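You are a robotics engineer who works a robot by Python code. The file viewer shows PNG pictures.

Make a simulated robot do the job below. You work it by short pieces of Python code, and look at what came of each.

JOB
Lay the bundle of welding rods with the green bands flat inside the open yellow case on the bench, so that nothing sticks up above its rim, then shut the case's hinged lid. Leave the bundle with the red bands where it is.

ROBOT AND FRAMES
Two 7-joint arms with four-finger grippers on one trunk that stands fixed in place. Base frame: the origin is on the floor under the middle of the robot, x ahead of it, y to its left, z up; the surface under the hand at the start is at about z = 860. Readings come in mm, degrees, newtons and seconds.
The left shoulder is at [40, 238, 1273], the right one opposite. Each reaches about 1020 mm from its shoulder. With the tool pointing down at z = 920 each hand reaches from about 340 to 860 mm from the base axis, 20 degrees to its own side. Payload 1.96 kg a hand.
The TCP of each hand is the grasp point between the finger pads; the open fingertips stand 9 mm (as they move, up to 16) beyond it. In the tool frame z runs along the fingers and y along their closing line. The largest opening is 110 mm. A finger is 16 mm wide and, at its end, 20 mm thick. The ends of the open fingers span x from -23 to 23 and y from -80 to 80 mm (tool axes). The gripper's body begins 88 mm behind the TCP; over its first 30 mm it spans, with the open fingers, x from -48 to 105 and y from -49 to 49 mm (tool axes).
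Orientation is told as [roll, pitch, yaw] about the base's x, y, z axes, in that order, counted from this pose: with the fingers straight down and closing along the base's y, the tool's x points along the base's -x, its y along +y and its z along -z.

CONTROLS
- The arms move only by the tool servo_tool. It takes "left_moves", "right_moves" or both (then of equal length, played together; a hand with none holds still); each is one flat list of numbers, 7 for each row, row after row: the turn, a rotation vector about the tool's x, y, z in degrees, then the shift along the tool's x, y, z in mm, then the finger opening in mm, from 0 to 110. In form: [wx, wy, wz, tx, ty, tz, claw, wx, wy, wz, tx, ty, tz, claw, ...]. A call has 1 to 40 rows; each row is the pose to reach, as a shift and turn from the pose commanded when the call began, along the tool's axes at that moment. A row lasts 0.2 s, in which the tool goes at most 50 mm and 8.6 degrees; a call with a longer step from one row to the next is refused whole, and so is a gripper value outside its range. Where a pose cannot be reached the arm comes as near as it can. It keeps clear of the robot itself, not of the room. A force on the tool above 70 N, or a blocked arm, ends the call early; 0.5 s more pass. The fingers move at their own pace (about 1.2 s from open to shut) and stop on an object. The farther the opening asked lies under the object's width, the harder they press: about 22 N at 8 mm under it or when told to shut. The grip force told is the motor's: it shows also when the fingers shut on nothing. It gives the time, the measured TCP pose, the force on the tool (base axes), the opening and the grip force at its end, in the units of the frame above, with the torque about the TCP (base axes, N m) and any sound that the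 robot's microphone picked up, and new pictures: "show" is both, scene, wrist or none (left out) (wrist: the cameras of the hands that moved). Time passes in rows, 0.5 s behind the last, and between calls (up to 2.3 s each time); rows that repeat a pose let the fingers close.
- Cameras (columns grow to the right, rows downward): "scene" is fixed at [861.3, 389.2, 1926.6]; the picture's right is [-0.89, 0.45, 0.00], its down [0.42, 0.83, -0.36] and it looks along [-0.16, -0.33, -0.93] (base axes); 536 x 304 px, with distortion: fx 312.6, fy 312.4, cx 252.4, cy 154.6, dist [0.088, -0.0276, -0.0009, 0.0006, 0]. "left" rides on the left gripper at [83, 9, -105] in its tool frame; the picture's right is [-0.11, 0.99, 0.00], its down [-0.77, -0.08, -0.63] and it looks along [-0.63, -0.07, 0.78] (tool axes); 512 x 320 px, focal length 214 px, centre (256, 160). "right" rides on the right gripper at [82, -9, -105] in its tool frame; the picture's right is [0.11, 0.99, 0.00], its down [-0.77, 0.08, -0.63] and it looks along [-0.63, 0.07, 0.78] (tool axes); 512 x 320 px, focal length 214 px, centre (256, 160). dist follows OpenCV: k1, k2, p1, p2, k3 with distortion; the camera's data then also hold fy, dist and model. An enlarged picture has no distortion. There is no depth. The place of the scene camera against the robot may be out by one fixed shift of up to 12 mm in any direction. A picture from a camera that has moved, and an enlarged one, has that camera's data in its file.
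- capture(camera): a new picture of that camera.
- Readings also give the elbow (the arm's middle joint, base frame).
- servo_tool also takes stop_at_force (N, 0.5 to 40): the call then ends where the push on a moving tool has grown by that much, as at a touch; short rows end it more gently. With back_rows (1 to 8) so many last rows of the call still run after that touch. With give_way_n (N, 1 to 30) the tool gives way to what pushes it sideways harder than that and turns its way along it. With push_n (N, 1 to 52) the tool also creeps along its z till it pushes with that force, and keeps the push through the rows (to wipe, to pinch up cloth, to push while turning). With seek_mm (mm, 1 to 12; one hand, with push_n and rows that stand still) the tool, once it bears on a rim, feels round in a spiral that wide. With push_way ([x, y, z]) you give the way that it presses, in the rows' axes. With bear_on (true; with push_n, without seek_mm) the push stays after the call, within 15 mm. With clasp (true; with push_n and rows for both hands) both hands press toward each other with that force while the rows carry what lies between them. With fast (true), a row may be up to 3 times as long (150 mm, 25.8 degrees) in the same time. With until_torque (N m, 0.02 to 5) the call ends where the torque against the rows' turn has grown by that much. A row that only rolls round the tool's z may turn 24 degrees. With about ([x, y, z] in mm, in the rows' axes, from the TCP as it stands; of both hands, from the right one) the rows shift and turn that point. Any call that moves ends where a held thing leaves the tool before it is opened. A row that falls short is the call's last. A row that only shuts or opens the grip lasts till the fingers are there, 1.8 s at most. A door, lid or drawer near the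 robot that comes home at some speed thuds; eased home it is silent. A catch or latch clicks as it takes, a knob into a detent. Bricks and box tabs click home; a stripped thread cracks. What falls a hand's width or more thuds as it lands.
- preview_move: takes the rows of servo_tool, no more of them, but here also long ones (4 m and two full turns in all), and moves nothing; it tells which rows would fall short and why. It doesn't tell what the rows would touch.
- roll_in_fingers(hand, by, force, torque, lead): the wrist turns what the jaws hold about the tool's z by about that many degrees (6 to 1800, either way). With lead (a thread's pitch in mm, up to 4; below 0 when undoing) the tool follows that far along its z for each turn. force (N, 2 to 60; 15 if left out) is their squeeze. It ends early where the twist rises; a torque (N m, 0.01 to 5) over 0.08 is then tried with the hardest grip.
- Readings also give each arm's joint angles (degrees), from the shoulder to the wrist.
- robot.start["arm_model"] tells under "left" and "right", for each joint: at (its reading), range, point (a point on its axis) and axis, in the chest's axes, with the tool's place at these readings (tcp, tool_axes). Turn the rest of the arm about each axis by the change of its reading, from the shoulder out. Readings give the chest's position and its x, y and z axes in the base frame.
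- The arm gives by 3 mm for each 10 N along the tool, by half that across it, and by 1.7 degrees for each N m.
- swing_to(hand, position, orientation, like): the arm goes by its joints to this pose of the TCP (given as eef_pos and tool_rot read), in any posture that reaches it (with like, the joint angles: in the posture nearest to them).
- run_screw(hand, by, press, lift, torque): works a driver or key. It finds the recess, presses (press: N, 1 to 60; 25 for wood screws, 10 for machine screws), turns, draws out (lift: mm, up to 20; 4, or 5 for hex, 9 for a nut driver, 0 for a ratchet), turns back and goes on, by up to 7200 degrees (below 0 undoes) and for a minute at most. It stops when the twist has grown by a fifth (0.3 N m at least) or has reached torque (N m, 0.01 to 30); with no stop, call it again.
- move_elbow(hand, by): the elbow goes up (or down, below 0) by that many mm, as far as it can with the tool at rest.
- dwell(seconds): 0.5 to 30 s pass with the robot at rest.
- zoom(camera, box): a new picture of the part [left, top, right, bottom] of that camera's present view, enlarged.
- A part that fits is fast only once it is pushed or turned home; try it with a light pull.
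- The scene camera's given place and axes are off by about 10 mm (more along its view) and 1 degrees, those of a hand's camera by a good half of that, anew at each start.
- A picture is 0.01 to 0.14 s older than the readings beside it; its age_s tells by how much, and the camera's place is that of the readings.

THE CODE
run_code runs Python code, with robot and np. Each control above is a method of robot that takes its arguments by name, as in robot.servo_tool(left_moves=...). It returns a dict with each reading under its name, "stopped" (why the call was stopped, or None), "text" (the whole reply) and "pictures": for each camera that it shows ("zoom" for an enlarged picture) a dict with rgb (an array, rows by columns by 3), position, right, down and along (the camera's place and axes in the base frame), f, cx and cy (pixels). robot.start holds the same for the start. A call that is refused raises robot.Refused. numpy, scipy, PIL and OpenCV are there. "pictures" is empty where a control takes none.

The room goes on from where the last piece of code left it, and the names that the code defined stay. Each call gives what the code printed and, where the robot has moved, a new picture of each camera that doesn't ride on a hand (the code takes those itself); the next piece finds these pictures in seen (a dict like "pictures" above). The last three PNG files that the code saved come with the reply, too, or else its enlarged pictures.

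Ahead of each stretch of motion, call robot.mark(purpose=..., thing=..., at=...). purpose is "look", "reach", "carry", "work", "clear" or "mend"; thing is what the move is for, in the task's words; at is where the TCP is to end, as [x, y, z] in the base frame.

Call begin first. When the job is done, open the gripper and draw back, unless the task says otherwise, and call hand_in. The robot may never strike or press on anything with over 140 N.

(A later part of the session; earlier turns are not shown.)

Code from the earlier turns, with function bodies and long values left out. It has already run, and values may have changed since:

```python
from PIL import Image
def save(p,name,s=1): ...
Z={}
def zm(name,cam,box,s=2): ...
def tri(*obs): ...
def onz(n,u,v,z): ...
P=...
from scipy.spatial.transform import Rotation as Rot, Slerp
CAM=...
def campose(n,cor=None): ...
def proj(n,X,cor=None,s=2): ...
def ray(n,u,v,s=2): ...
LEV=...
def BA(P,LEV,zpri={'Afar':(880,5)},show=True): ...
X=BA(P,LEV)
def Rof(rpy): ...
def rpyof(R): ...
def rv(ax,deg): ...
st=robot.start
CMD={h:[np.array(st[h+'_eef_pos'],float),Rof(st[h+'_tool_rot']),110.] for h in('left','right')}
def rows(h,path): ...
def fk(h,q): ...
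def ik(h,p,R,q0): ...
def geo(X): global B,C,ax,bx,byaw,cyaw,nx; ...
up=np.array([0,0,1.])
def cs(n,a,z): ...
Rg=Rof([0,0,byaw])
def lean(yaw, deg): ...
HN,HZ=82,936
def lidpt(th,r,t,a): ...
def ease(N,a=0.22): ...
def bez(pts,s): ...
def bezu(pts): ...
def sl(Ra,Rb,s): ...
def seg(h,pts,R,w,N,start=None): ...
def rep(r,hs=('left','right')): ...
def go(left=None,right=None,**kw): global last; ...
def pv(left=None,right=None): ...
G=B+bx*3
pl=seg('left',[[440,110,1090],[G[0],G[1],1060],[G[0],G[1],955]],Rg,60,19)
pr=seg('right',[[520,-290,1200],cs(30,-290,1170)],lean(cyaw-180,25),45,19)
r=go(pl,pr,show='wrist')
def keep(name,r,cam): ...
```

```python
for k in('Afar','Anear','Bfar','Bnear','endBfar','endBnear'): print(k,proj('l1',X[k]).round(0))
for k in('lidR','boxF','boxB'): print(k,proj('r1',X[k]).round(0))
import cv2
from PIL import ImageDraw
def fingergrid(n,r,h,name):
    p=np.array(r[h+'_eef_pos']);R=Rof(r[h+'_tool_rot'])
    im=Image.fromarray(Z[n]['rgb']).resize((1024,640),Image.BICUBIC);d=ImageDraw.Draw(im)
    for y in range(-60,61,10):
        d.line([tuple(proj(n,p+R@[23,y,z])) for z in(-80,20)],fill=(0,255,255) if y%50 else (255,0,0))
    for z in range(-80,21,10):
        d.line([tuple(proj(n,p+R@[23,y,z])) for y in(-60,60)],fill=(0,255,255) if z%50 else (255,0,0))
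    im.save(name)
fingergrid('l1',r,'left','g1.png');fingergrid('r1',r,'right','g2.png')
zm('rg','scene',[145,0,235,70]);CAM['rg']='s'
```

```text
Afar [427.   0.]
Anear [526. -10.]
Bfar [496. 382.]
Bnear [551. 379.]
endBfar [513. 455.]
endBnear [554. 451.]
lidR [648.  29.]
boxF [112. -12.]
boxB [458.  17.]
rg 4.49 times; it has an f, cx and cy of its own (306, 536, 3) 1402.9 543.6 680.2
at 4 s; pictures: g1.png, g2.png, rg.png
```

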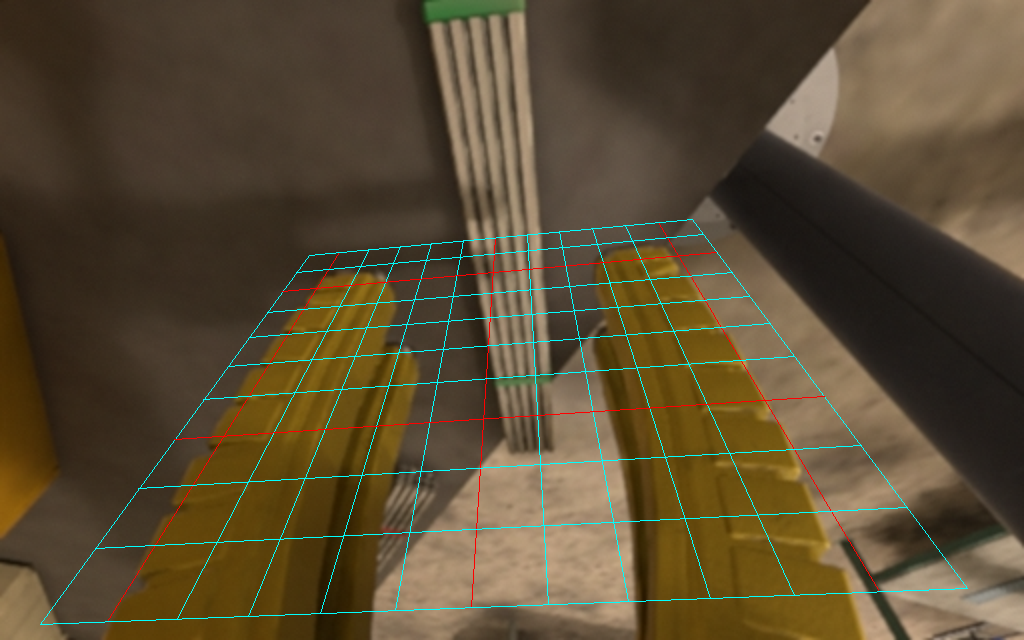

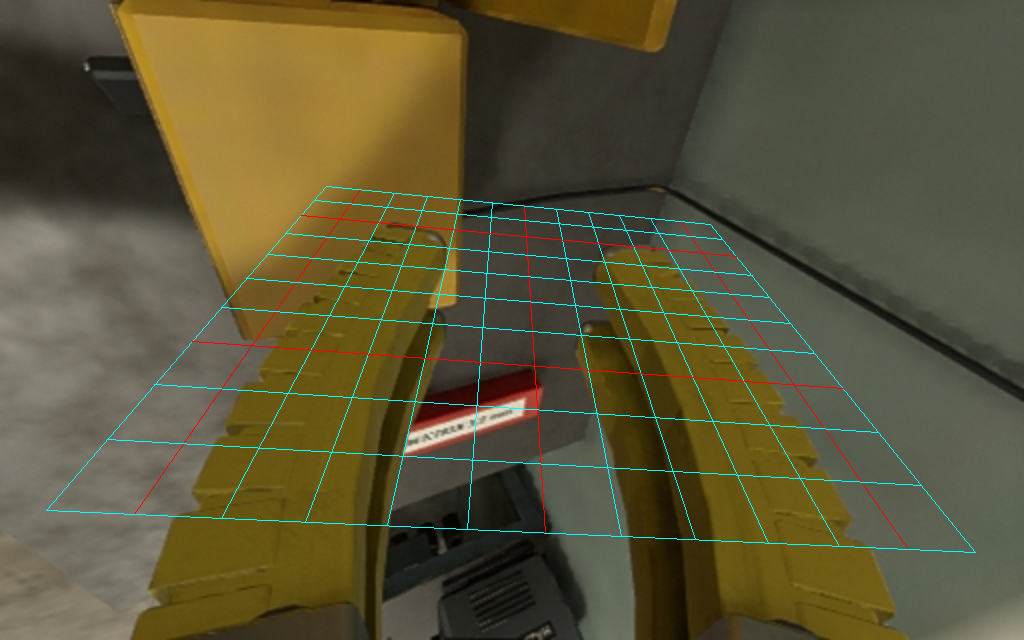

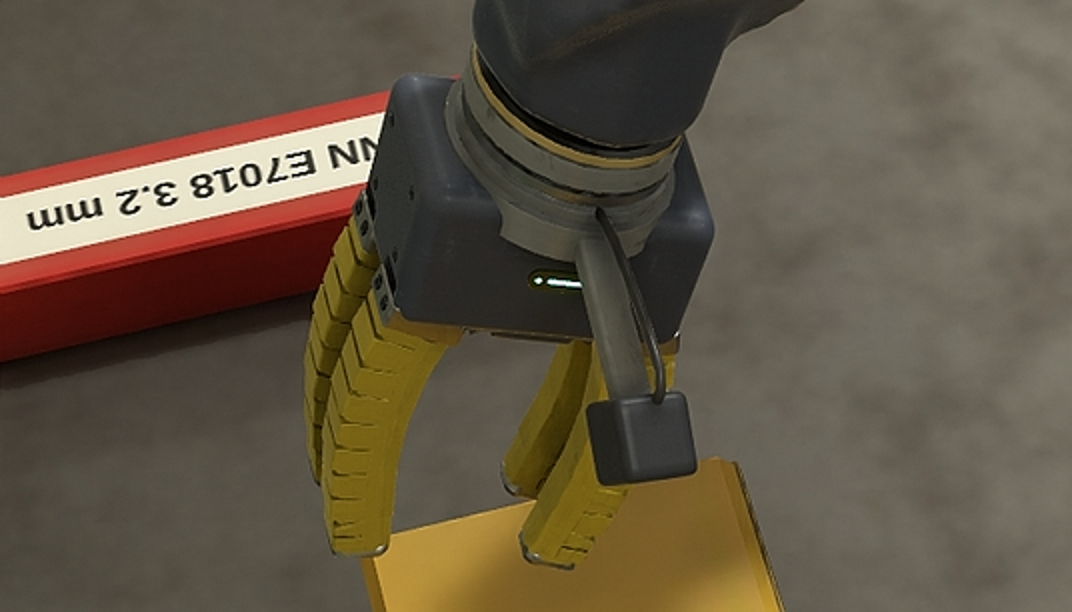

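```python
zm('l1a','left',[160,100,352,240]);CAM['l1a']='l'
zm('l1b','left',[190,0,290,62]);CAM['l1b']='l'
zm('r1a','right',[180,95,340,195]);CAM['r1a']='r'
```

```text
l1a 2.29 times; it has an f, cx and cy of its own (320, 512, 3) 488.6 256.0 137.1
l1b 5.12 times; it has an f, cx and cy of its own (320, 512, 3) 1094.5 337.9 819.2
r1a 3.20 times; it has an f, cx and cy of its own (320, 512, 3) 684.0 243.2 208.0
at 4 s; pictures: l1a.png, l1b.png, r1a.png
```

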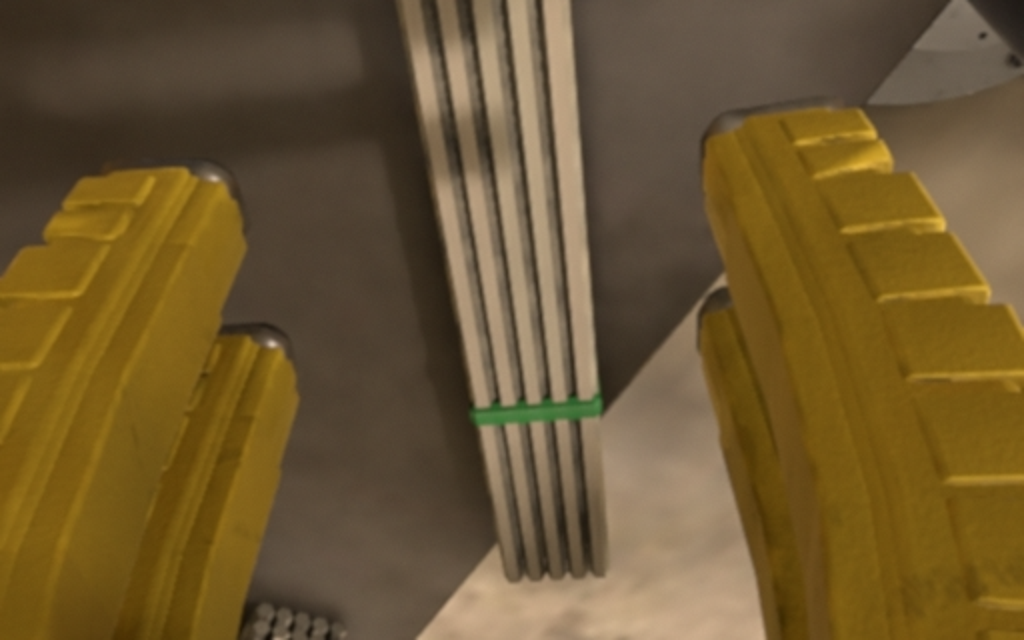

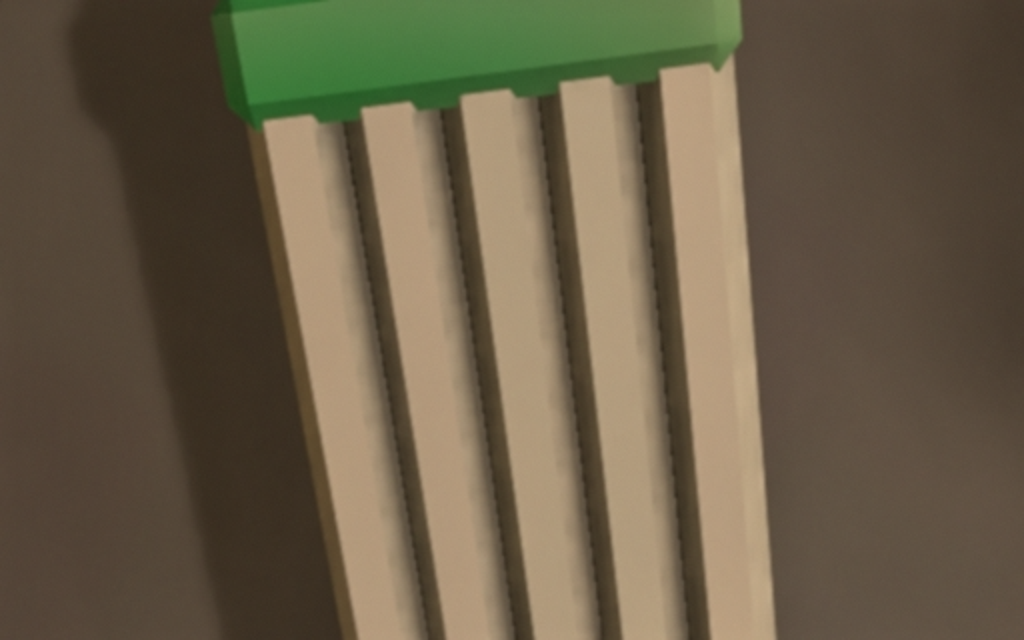

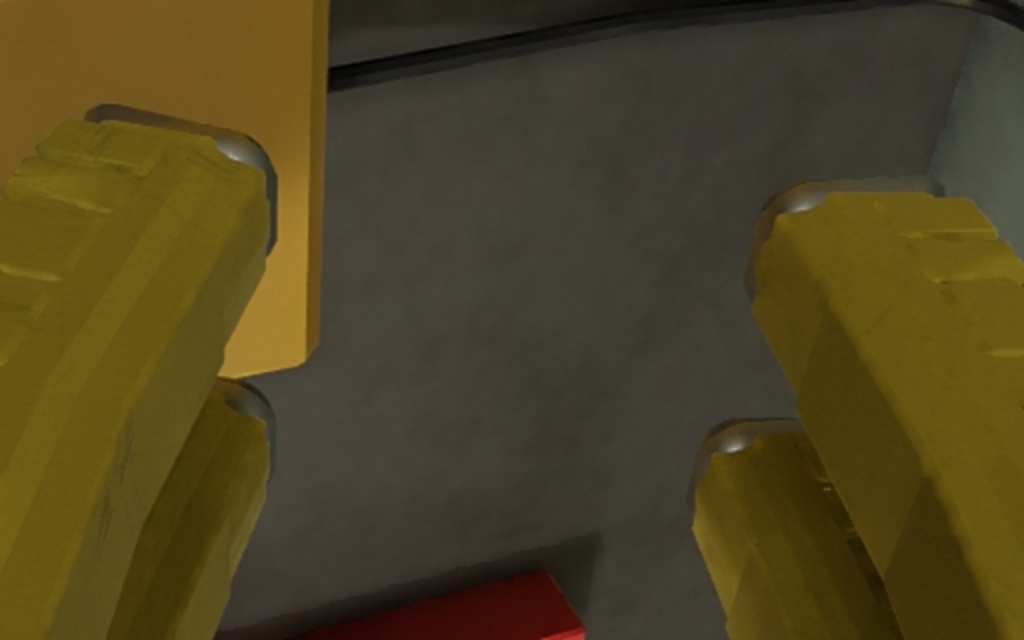

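```python
P['Afar'].append(('l1',427,11));P['Anear'].append(('l1',522,1))
P['Bfar'].append(('l1a',474,416));P['Bnear'].append(('l1a',600,405))
P['endBfar'].append(('l1a',508,579));P['endBnear'].append(('l1a',603,574))
P['lidR'].append(('r1',650,48))
X=BA(P,LEV);geo(X)
def toolray(n,u,v,r,h):
    o,d=ray(n,u,v);p=np.array(r[h+'_eef_pos']);R=Rof(r[h+'_tool_rot']);return R.T@(o-p),R.T@d
for n,h,L in(('r1a','right',[(275,205,15),(274,445,-15),(750,255,15),(693,482,-15),(100,104,22),(930,178,22)]),('l1a','left',[(243,208,15),(295,368,-15),(702,160,15),(699,318,-15),(120,162,22),(840,98,22)])):
    for u,v,x in L:
        o,d=toolray(n,u,v,r,h);print(n,(o+d*(x-o[0])/d[0]).round(1))
```

```text
cost 21.470877624722462 {'s': array([-1.440e+00, -6.000e+00, -2.103e+01,  1.100e-01,  2.000e-02,
        6.200e-01]), 'l': array([ 3.6 , -7.21, -0.48,  0.37,  0.02, -0.15]), 'r': array([-2.22,  0.81, -3.79, -0.06, -0.02,  0.42])}
Afar [ 528.4 -125.7  879.8] [1.6, 0.9, 0.8, 0.5]
Anear [ 498.4 -137.7  879.5] [1.0, 1.2, 1.5, 0.8]
Bfar [457.5  40.6 879.9] [1.8, 1.7, 1.5, 0.8]
Bnear [427.4  28.1 879.7] [1.9, 3.5, 0.8, 2.2]
endBfar [425.8 109.9 878.1] [2.9, 1.0, 0.9, 3.0]
endBnear [399.5  98.4 878.1] [1.2, 3.1, 2.3, 1.1]
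endAfar [ 562.7 -213.4  877.9] [1.1, 1.0, 1.4]
endAnear [ 538.3 -223.8  877.9] [1.6, 0.9, 0.3]
screw1 [ 761.2 -171.9  877.3] [0.9, 0.5, 1.1]
screw2 [834.6 222.9 877.4] [0.2, 0.3]
lidL [ 963.4  229.1 1088.2] [1.7, 3.3]
lidR [ 879.7 -218.7 1088.2] [2.0, 1.3, 1.2]
lidLb [922.4 235.7 938.8] [0.7, 1.6]
lidRb [ 839.2 -210.4  939.2] [0.7, 1.0]
rimFRin [ 693.5 -172.6  930.6] [1.9, 2.0, 0.7]
rimFRout [ 680.7 -170.   930.3] [1.8, 0.6, 2.6]
rimBRin [ 823.2 -195.6  930.6] [0.3, 0.5]
rimFLin [771.2 248.5 930.7] [0.7, 1.1]
rimFLout [759.2 251.2 930.4] [0.7, 1.1]
rimBLin [901.  224.8 930.2] [0.9, 2.0]
rimBLout [913.9 222.4 930.9] [1.2, 2.5]
boxF [ 679.4 -190.6  986.8] [2.5, 4.7]
boxB [ 829.  -217.8  988. ] [2.7, 3.7]
C [797.2  26.3 930.5] 79.52352264419761 B [481.6 -57.2 878. ] 113.13011618847882 350.95457070669045
r1a [ 15.  -24.2   5.1]
r1a [-15.  -24.2   5.7]
r1a [15.  20.7  3.4]
r1a [-15.   21.4   4.7]
r1a [ 22.  -40.6   8.5]
r1a [22.  37.5  8.7]
l1a [ 15.  -30.7  10.2]
l1a [-15.  -30.7   9.1]
l1a [15.  32.7 11.9]
l1a [-15.   32.9  13.4]
l1a [ 22.  -46.9  13.8]
l1a [22.  50.7 13. ]
at 4 s; pictures: none, as the robot has not moved
```

```python
G=B+bx*2;Rg=Rof([0,0,byaw])
robot.mark(purpose='reach',thing='bundle of welding rods with the green bands',at=[float(G[0]),float(G[1]),872.])
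pl=[(np.array([G[0],G[1],z]),Rg,52) for z in(946,926,903,885,876,872)]
r=go(pl)
if abs(r['left_wrist_force'][2])<6:
    r=go([(CMD['left'][0],Rg,0)]*2,show='wrist');keep('l2',r,'left')
    zm('sg','scene',[245,70,345,150])
```

```text
t 6.3 stopped None {}
left eef_pos=[480.7, -54.0, 877.1] tool_rot=[0.1, 0.2, 113.4] wrist_force=[-1.5, 1.4, 8.3] ft_torque=[0.03, 0.01, -0.01] width=53.3 gripper_force=4.9 joint angles=[69.1, 10.8, -90.1, 101.0, -146.1, 109.3, -11.7]
at 6 s; pictures: scene
```

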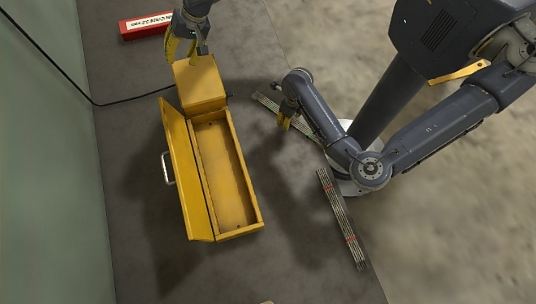

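```python
c=robot.capture(camera='left');keep('l2',c,'left')
zm('sg','scene',[265,95,315,140]);CAM['sg']='s'
zm('l2a','left',[160,90,352,220]);CAM['l2a']='l'
for k in('Bfar','Bnear','endBfar','endBnear'): print(k,proj('l2',X[k]).round(0))
```

```text
sg 6.83 times; it has an f, cx and cy of its own (306, 536, 3) 2134.6 12.0 405.3
l2a 2.46 times; it has an f, cx and cy of its own (320, 512, 3) 526.2 256.0 172.3
Bfar [488. 510.]
Bnear [560. 506.]
endBfar [510. 574.]
endBnear [561. 572.]
at 6 s; pictures: l2.png, sg.png, l2a.png
```

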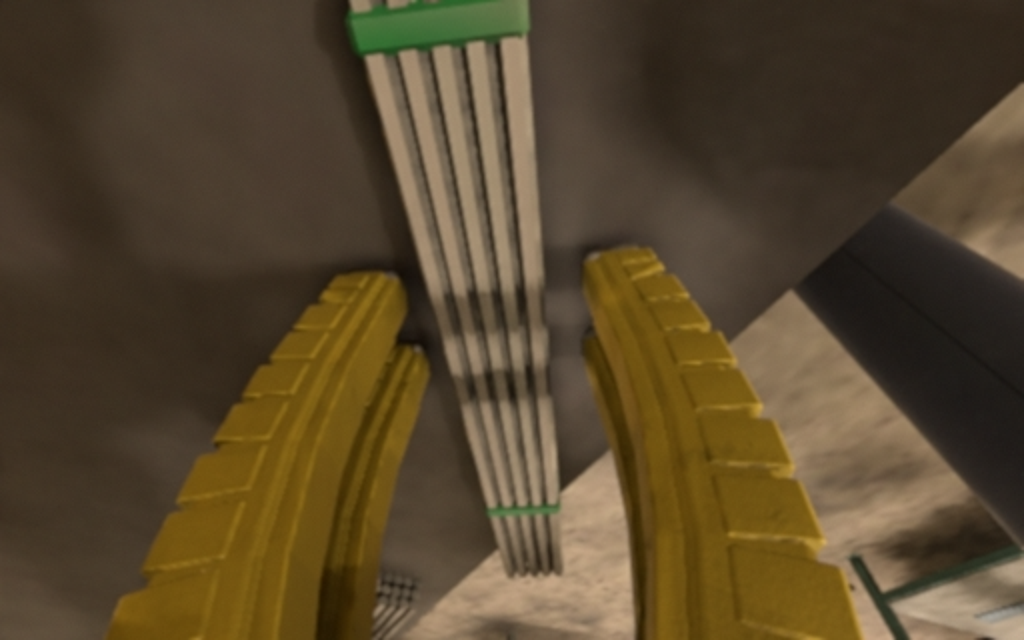

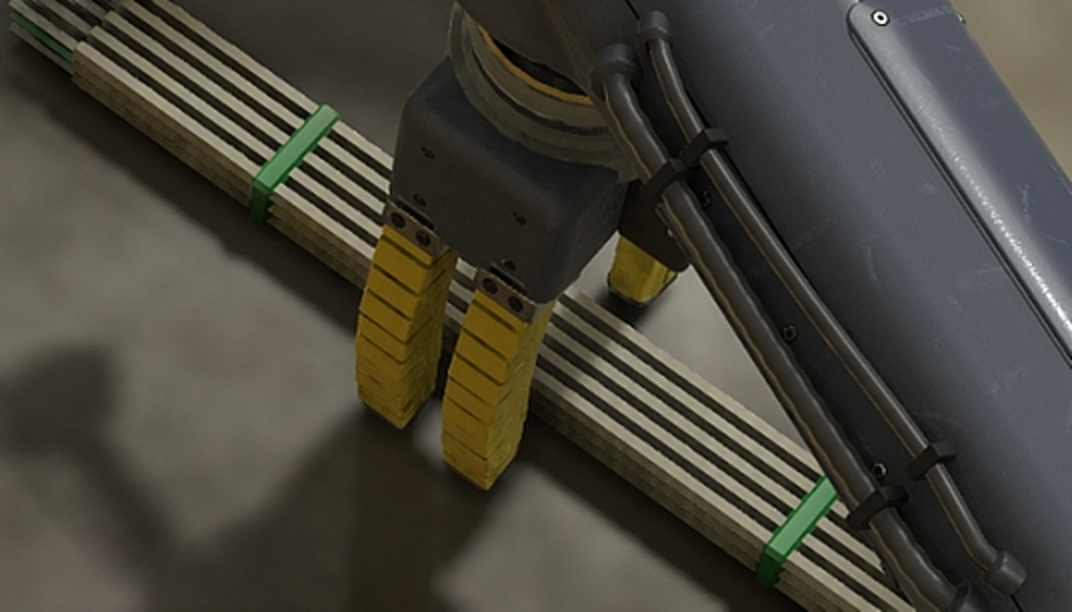

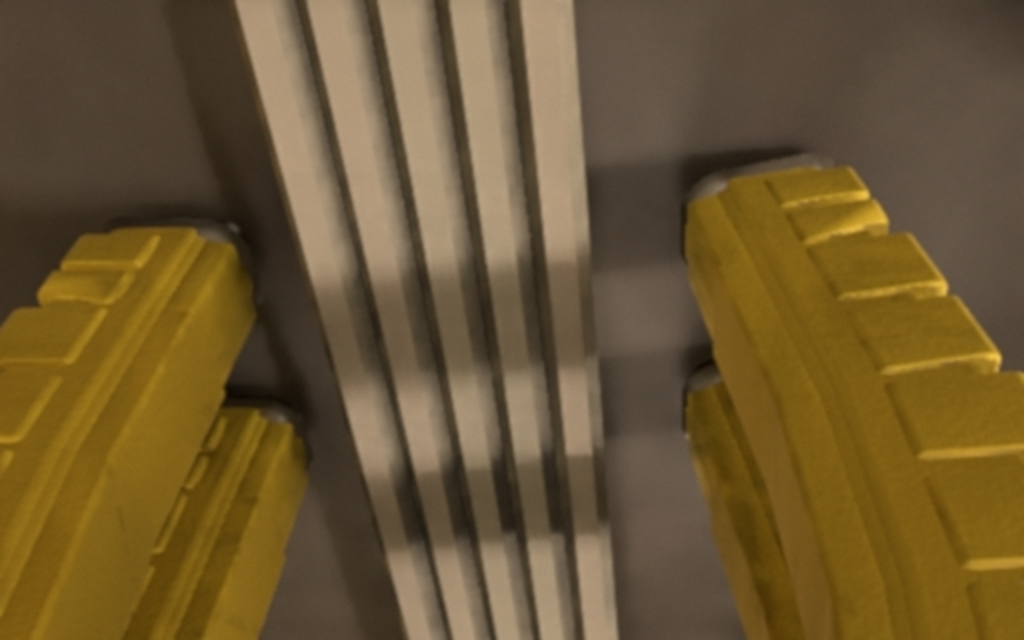

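```python
robot.mark(purpose='reach',thing='bundle of welding rods with the green bands',at=[float(G[0]),float(G[1]),875.5])
r=go([(np.array([G[0],G[1],875.5]),Rg,0)]*3,show='wrist');keep('l3',r,'left')
zm('sg','scene',[265,95,315,140])
zm('l3a','left',[160,90,352,220]);CAM['l3a']='l'
```

```text
t 7.1 stopped stopped in row 3 (left hand): the held thing left the tool; the commanded pose is now the measured one {}
left eef_pos=[481.0, -54.2, 877.0] tool_rot=[0.0, 0.1, 113.4] wrist_force=[0.1, -1.2, 0.9] ft_torque=[0.05, 0.0, -0.07] width=32.3 gripper_force=14.7 joint angles=[69.1, 10.7, -90.2, 101.0, -146.1, 109.3, -11.6]
sg 6.83 times; it has an f, cx and cy of its own (306, 536, 3) 2134.6 12.0 405.3
l3a 2.46 times; it has an f, cx and cy of its own (320, 512, 3) 526.2 256.0 172.3
at 7 s; pictures: scene, l3.png, sg.png, l3a.png
```

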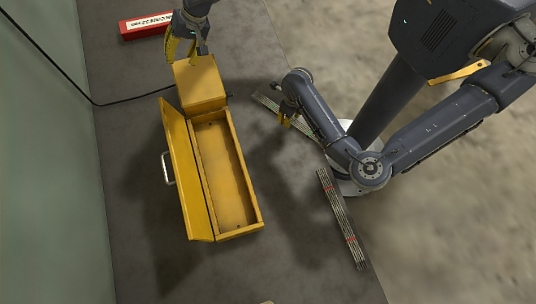

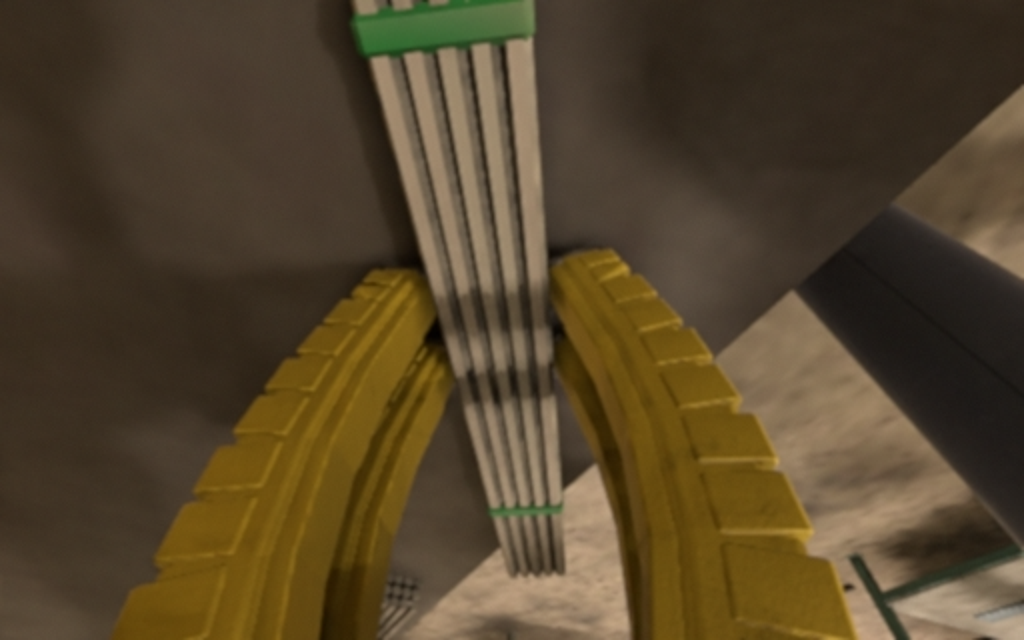

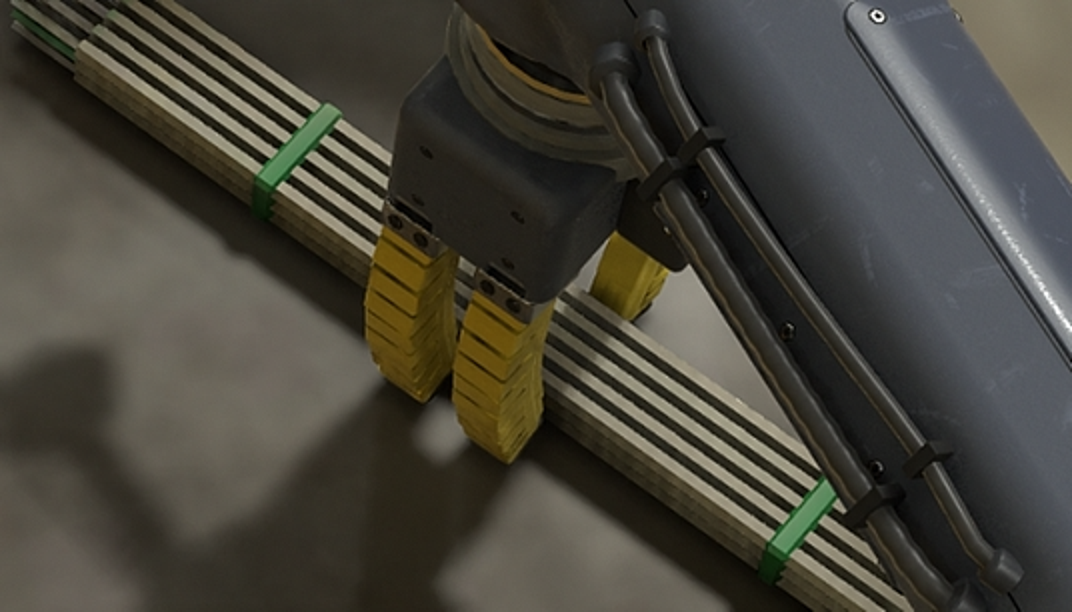

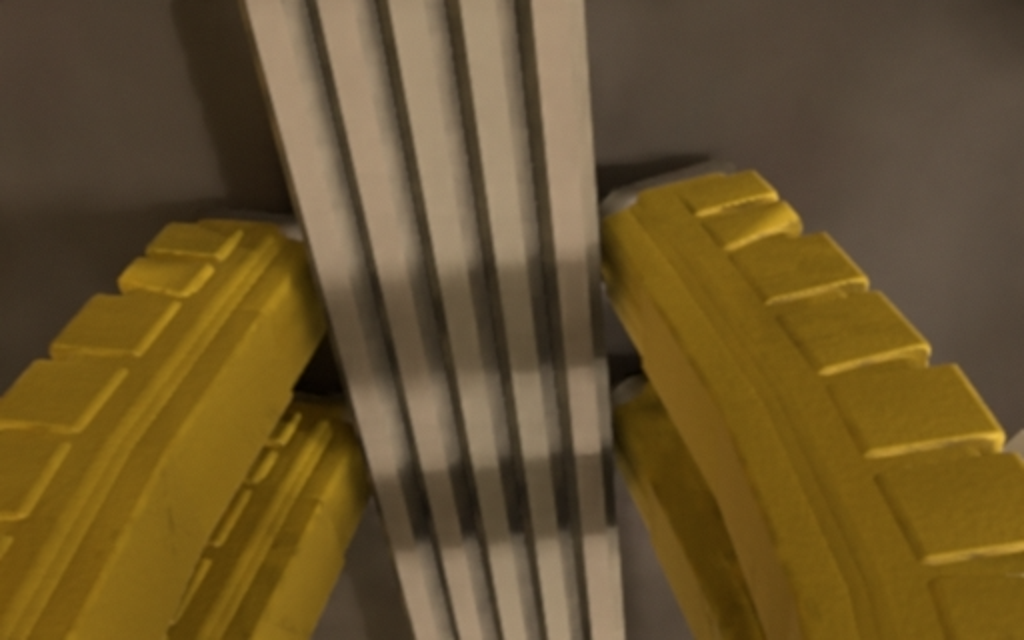

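```python
c=robot.capture(camera='left');print(c['text']);print([k for k in c]);keep('l4',c,'left')
zm('l4a','left',[160,90,352,220]);CAM['l4a']='l'
Rp=lean(cyaw,4)
pc=seg('left',[[G[0],G[1],1040],cs(-130,-10,1030),cs(-8,0,1010),cs(-8,0,975)],Rp,0,20)
pv(pc+[(cs(-3,0,890),Rp,0)])
```

```text
taken
['stopped', 'text', 'taken', 'pictures']
l4a 2.46 times; it has an f, cx and cy of its own (320, 512, 3) 526.2 256.0 172.3
every row is in reach
at 7 s; pictures: scene, l4.png, l4a.png
```

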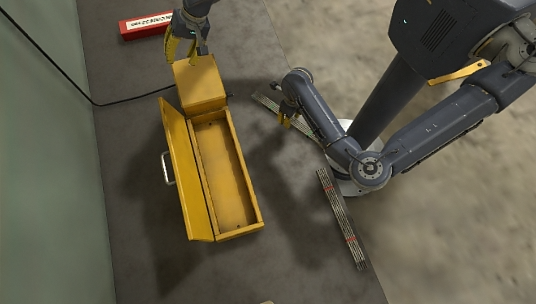

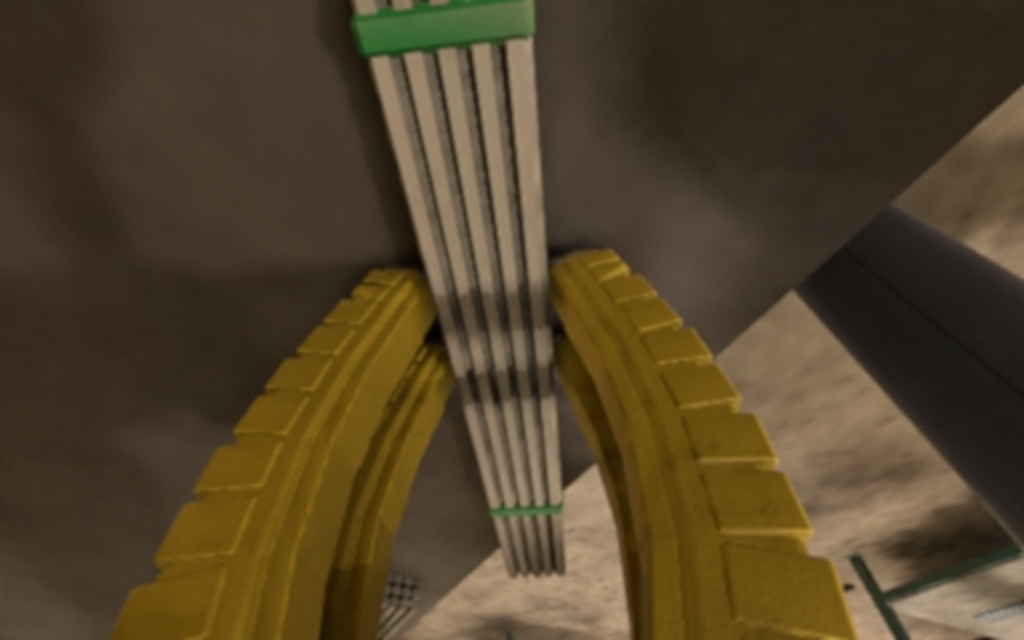

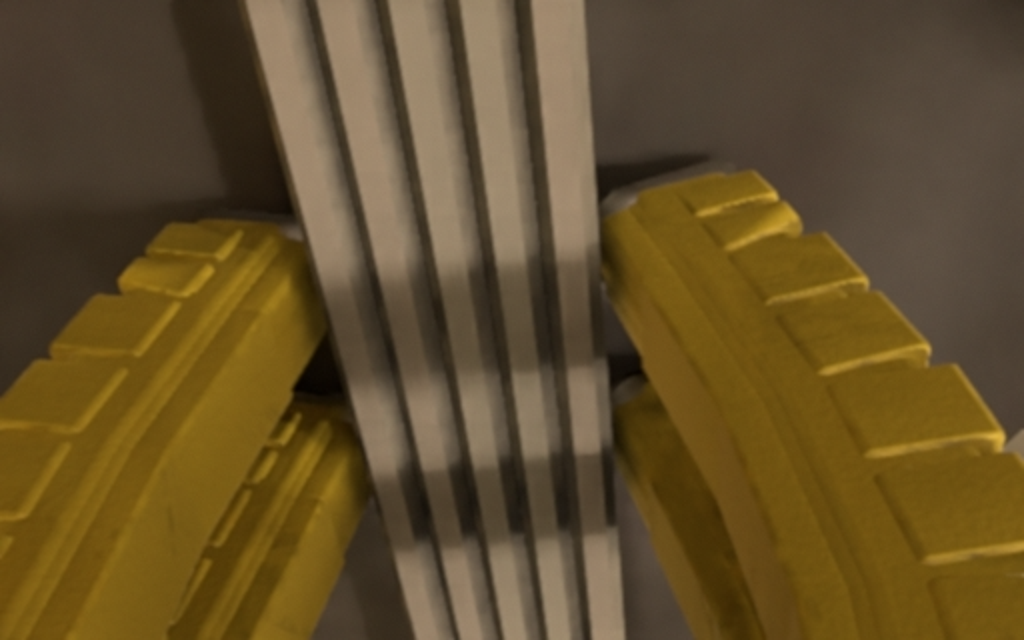

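```python
r=go([(CMD['left'][0],CMD['left'][1],0)])
if r['left_gripper_force']>18 and r['left_width']>25:
    robot.mark(purpose='carry',thing='bundle of welding rods with the green bands',at=[float(x) for x in cs(-3,0,892)])
    p0=CMD['left'][0]
    r=go([(p0+up*z,CMD['left'][1],0) for z in(3,10,21,32)],show='wrist');keep('l5',r,'left')
    zm('sg','scene',[245,75,345,155])
```

```text
t 7.4 stopped None {}
left eef_pos=[480.9, -54.2, 877.6] tool_rot=[0.0, 0.1, 113.4] wrist_force=[-0.6, -0.2, 0.8] ft_torque=[-0.02, 0.04, 0.01] width=30.4 gripper_force=23.3 joint angles=[69.2, 10.7, -90.2, 101.0, -146.0, 109.3, -11.6]
t 8.6 stopped None {}
left eef_pos=[481.9, -55.5, 909.2] tool_rot=[0.0, 0.0, 113.3] wrist_force=[-1.2, -0.8, -5.1] ft_torque=[0.0, 0.0, -0.02] width=28.9 gripper_force=24.0 joint angles=[72.1, 10.8, -89.2, 102.8, -143.9, 111.4, -11.4]
sg 3.85 times; it has an f, cx and cy of its own (306, 536, 3) 1203.7 105.3 304.7
at 9 s; pictures: scene, l5.png, sg.png
```

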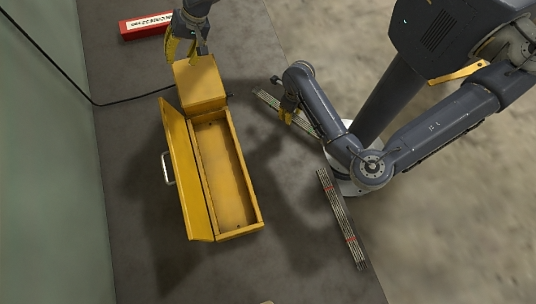

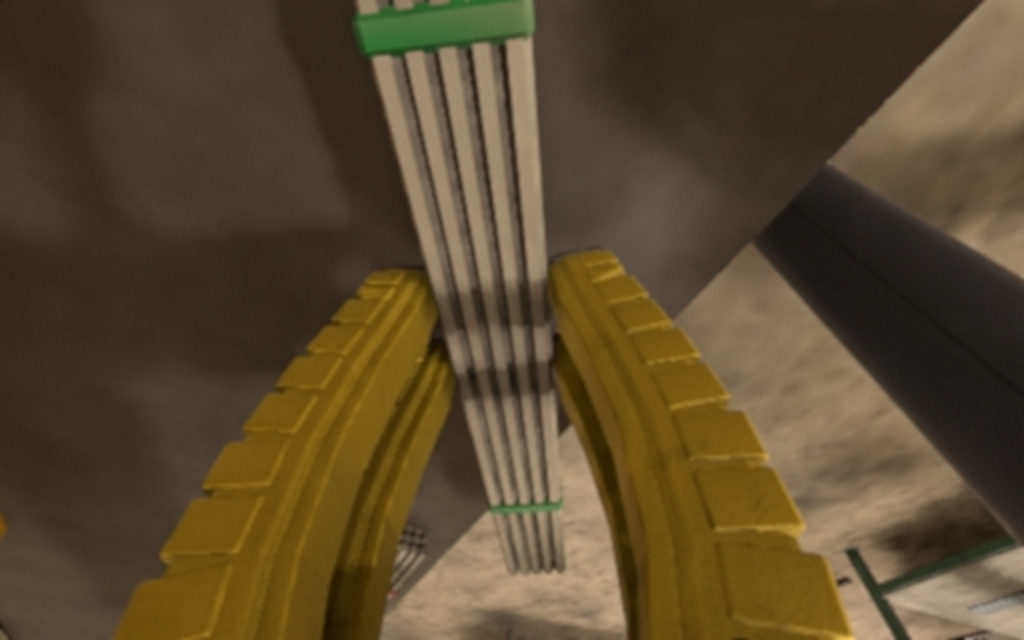

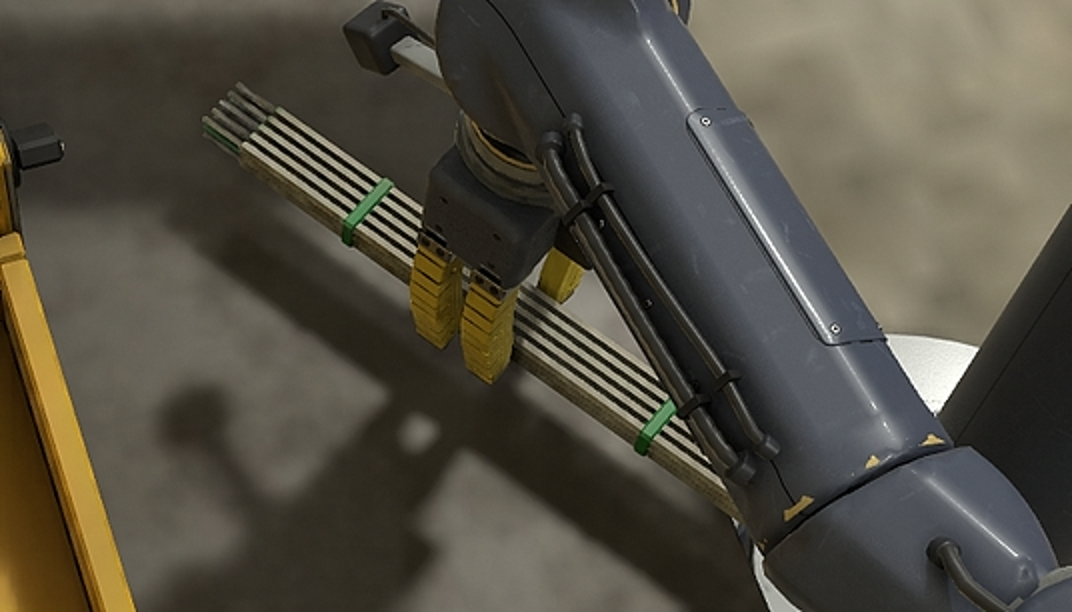

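```python
def tocs(p): d=np.array(p)-C; return np.array([d@nx,d@ax,p[2]])
pc=seg('left',[cs(-310,-90,1000),cs(-200,5,1000),cs(-40,0,1000),cs(-4,0,975)],Rp,0,16)
ok=True
for p,R,w in pc:
    eA=tocs(p+R@[178,0,19]);eB=tocs(p+R@[-174,0,19]);print(tocs(p).round(0),eA.round(0),eB.round(0))
    if eA[0]>-135 and (eA[1]<-205 or eA[2]<950): ok=False
print(ok)
if ok:
    robot.mark(purpose='carry',thing='bundle of welding rods with the green bands',at=[float(x) for x in cs(-3,0,892)])
    r=go(pc,show='wrist');keep('l6',r,'left')
    zm('sc6','scene',[140,80,300,250]);CAM['sc6']='s'
```

```text
[-297. -133.  916.] [-200. -282.  897.] [-392.   12.  896.]
[-297. -125.  929.] [-203. -276.  910.] [-389.   23.  909.]
[-292. -110.  947.] [-204. -265.  928.] [-378.   41.  927.]
[-279.  -91.  964.] [-198. -249.  945.] [-358.   64.  944.]
[-260.  -73.  975.] [-186. -235.  957.] [-332.   85.  956.]
[-238.  -57.  984.] [-171. -222.  966.] [-303.  104.  964.]
[-214.  -43.  989.] [-154. -211.  971.] [-271.  121.  969.]
[-188.  -32.  992.] [-135. -202.  974.] [-238.  135.  972.]
[-161.  -22.  994.] [-116. -194.  976.] [-203.  147.  974.]
[-133.  -14.  994.] [ -96. -188.  976.] [-168.  156.  975.]
[-105.   -8.  994.] [ -75. -184.  976.] [-132.  164.  974.]
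[-77.  -4. 992.] [ -55. -181.  973.] [-96. 169. 972.]
[-49.  -1. 988.] [ -34. -179.  970.] [-60. 172. 969.]
[-25.  -0. 984.] [ -18. -178.  965.] [-30. 174. 964.]
[-11.   0. 979.] [  -7. -178.  960.] [-11. 174. 960.]
[ -4.   0. 975.] [  -3. -178.  956.] [ -3. 174. 956.]
True
t 12.2 stopped None {}
left eef_pos=[794.3, 23.5, 973.6] tool_rot=[-3.9, 0.2, 79.4] wrist_force=[0.6, 0.3, -5.1] ft_torque=[0.0, 0.0, -0.03] width=28.9 gripper_force=23.6 joint angles=[84.9, -1.2, -91.9, 33.7, -122.6, 97.6, -95.2]
sc6 1.81 times; it has an f, cx and cy of its own (306, 536, 3) 566.8 325.6 134.5
at 12 s; pictures: scene, l6.png, sc6.png
```

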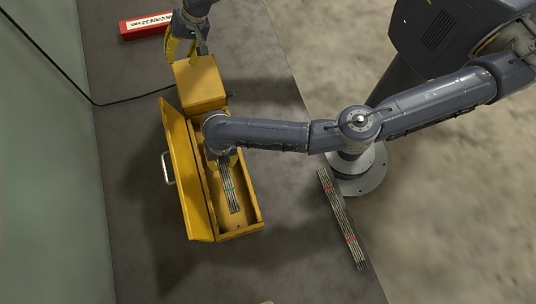

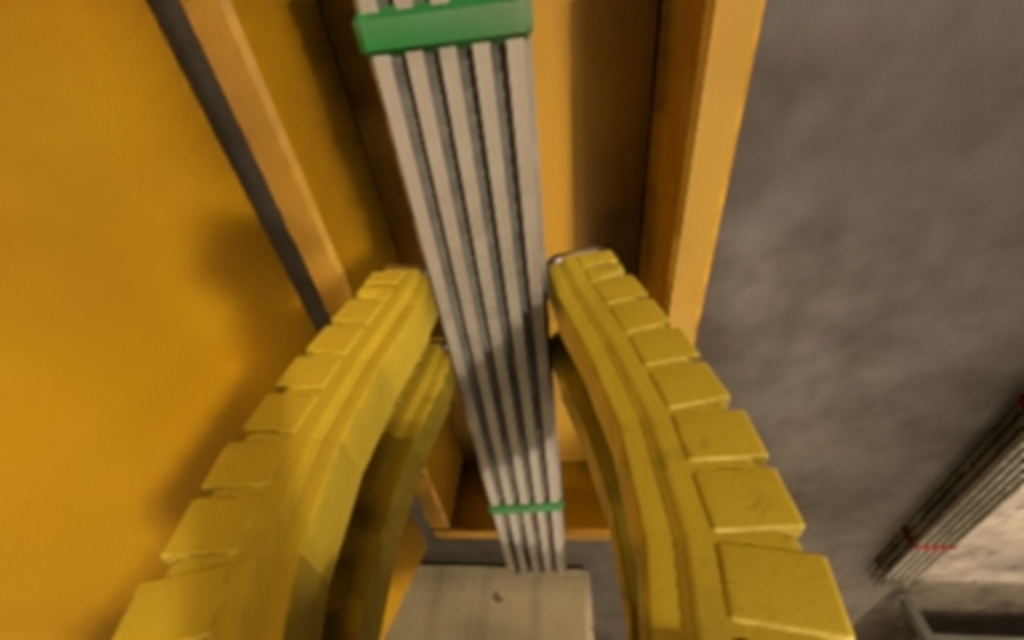

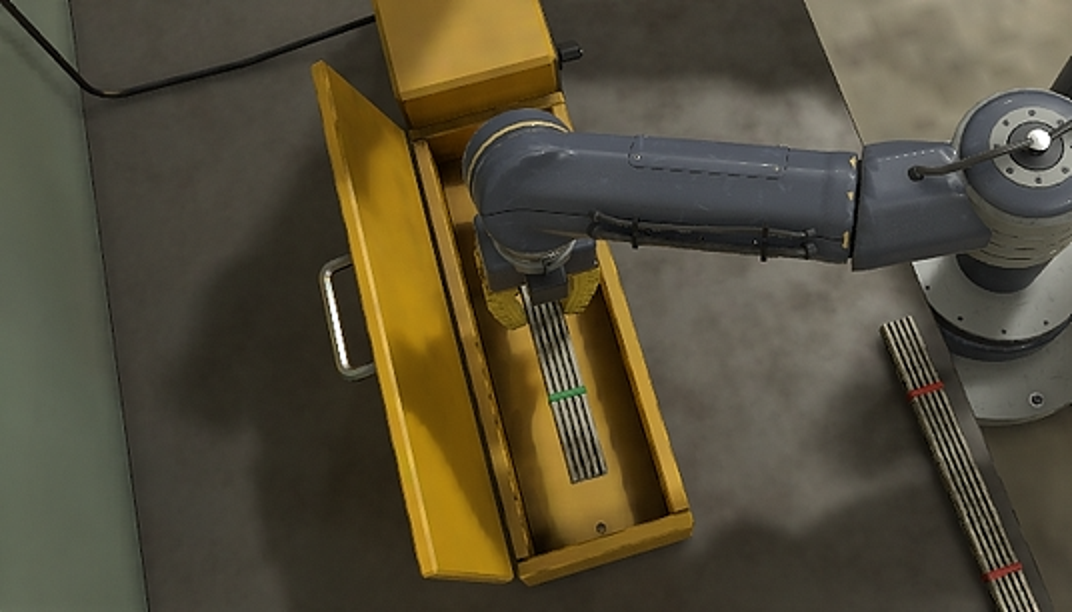

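```python
def overlay(n,lines,name):
    im=Image.fromarray(Z[n]['rgb']);im=im.resize((im.width*2,im.height*2),Image.BICUBIC);d=ImageDraw.Draw(im);o,R=campose(n)
    for a,b,col in lines:
        pts=[a+(b-a)*s for s in np.linspace(0,1,40)];pts=[tuple(proj(n,p)) for p in pts if (p-o)@R[:,2]>15]
        if len(pts)>1:d.line(pts,fill=col)
    im.save(name)
def rect(hn,ha,z,col):
    c=[cs(-hn,-ha,z),cs(hn,-ha,z),cs(hn,ha,z),cs(-hn,ha,z)];return [(c[i],c[(i+1)%4],col) for i in range(4)]
L=rect(66,214,930.5,'cyan')+rect(79,227,930.5,'blue')+rect(66,214,874,'red')
overlay('l6',L,'o1.png');overlay('sc6',L,'o2.png')
for k in('lidL','lidR','lidLb','lidRb','screw1','screw2'):print(k,tocs(X[k]).round(1))
print(tocs(r['left_eef_pos']))
print(tri(('l6',462,461),('case2',540,498)))
```

```text
lidL [ 126.5  229.6 1088.2]
lidR [ 125.7 -225.9 1088.2]
lidLb [ 85.  228.7 938.8]
lidRb [  84.4 -225.1  939.2]
screw1 [ 6.000e-01 -2.014e+02  8.773e+02]
screw2 [  1.  200.1 877.4]
[ -2.38085637  -3.28322356 973.6       ]
(array([898.9, 221.7, 878. ]), [0.8, 0.8])
at 12 s; pictures: o1.png, o2.png
```

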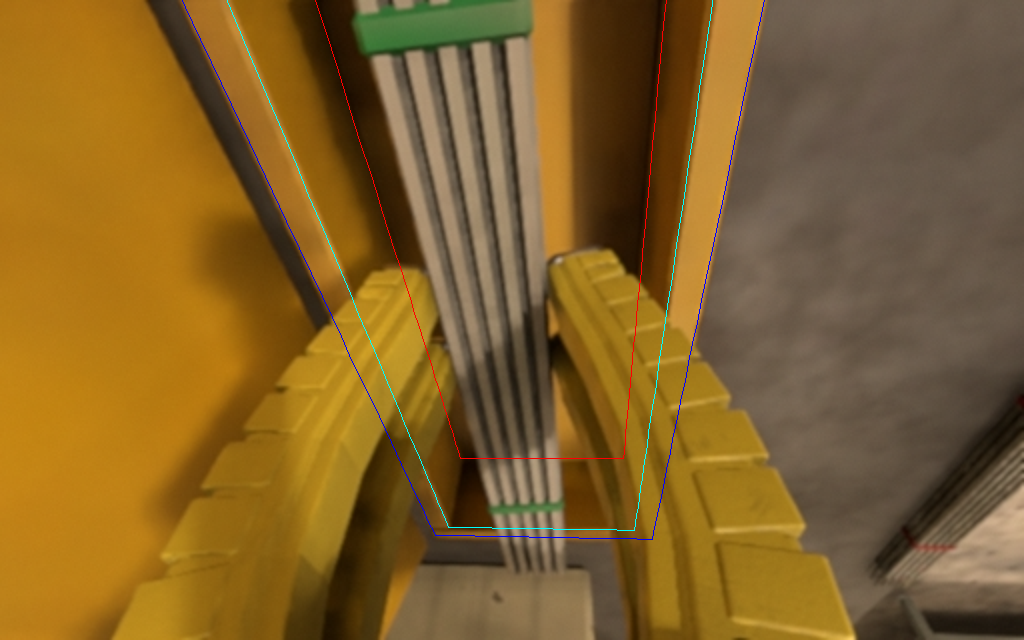

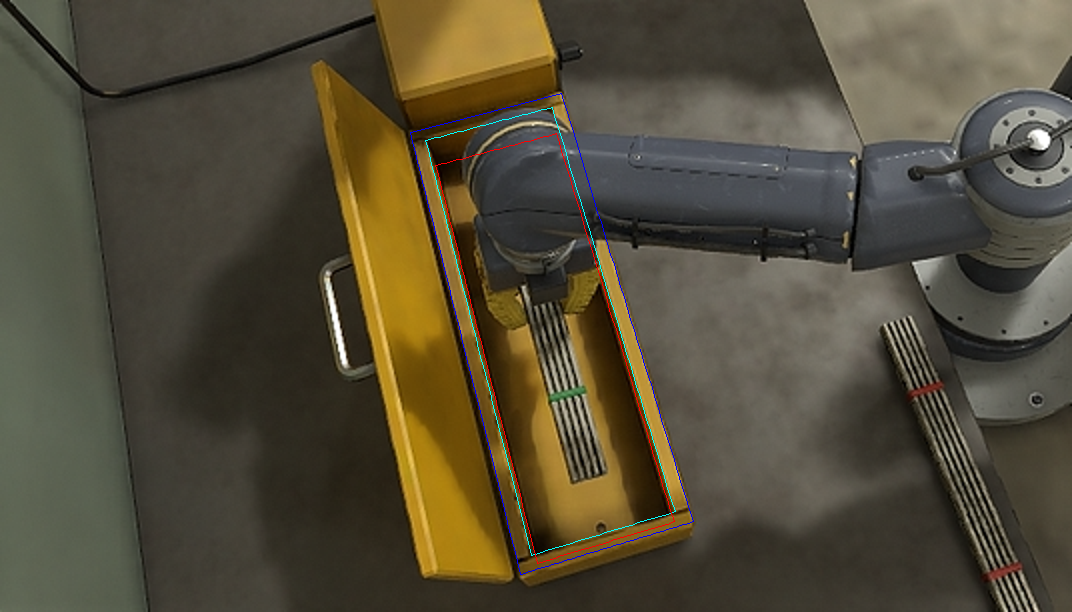

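```python
robot.mark(purpose='carry',thing='bundle of welding rods with the green bands',at=[float(x) for x in cs(-4,4,893)])
pd=seg('left',[cs(-4,4,955),cs(-4,4,903)],Rp,0,7)
pv(pd+[(cs(-4,4,886),Rp,0)])
r=go(pd)
if not r['stopped'] and r['left_wrist_force'][2]<-2.5:
    r=go([(cs(-4,4,z),Rp,0) for z in(900,897,894.5,892,890,888)],stop_at_force=5,show='wrist');keep('l7',r,'left')
zm('sc7','scene',[170,110,290,245]);CAM['sc7']='s'
```

```text
every row is in reach
t 14.0 stopped None {}
left eef_pos=[793.7, 28.2, 901.8] tool_rot=[-3.8, 0.0, 79.4] wrist_force=[-1.1, 0.4, -6.3] ft_torque=[0.02, 0.01, -0.03] width=28.9 gripper_force=24.1 joint angles=[79.4, -4.0, -91.8, 26.2, -122.1, 91.2, -96.7]
t 15.7 stopped stopped in row 6 (left hand): the force on the tool changed by as much as was asked; the commanded pose now lies on the row's line, as far along as the tool got {}
left eef_pos=[794.0, 28.7, 893.3] tool_rot=[-3.8, 0.1, 79.4] wrist_force=[0.3, 0.2, -2.9] ft_torque=[0.05, 0.04, 0.03] width=29.5 gripper_force=24.5 joint angles=[78.7, -4.9, -91.8, 23.8, -121.8, 90.3, -97.8]
sc7 2.28 times; it has an f, cx and cy of its own (306, 536, 3) 712.4 318.5 101.4
at 16 s; pictures: scene, l7.png, sc7.png
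```

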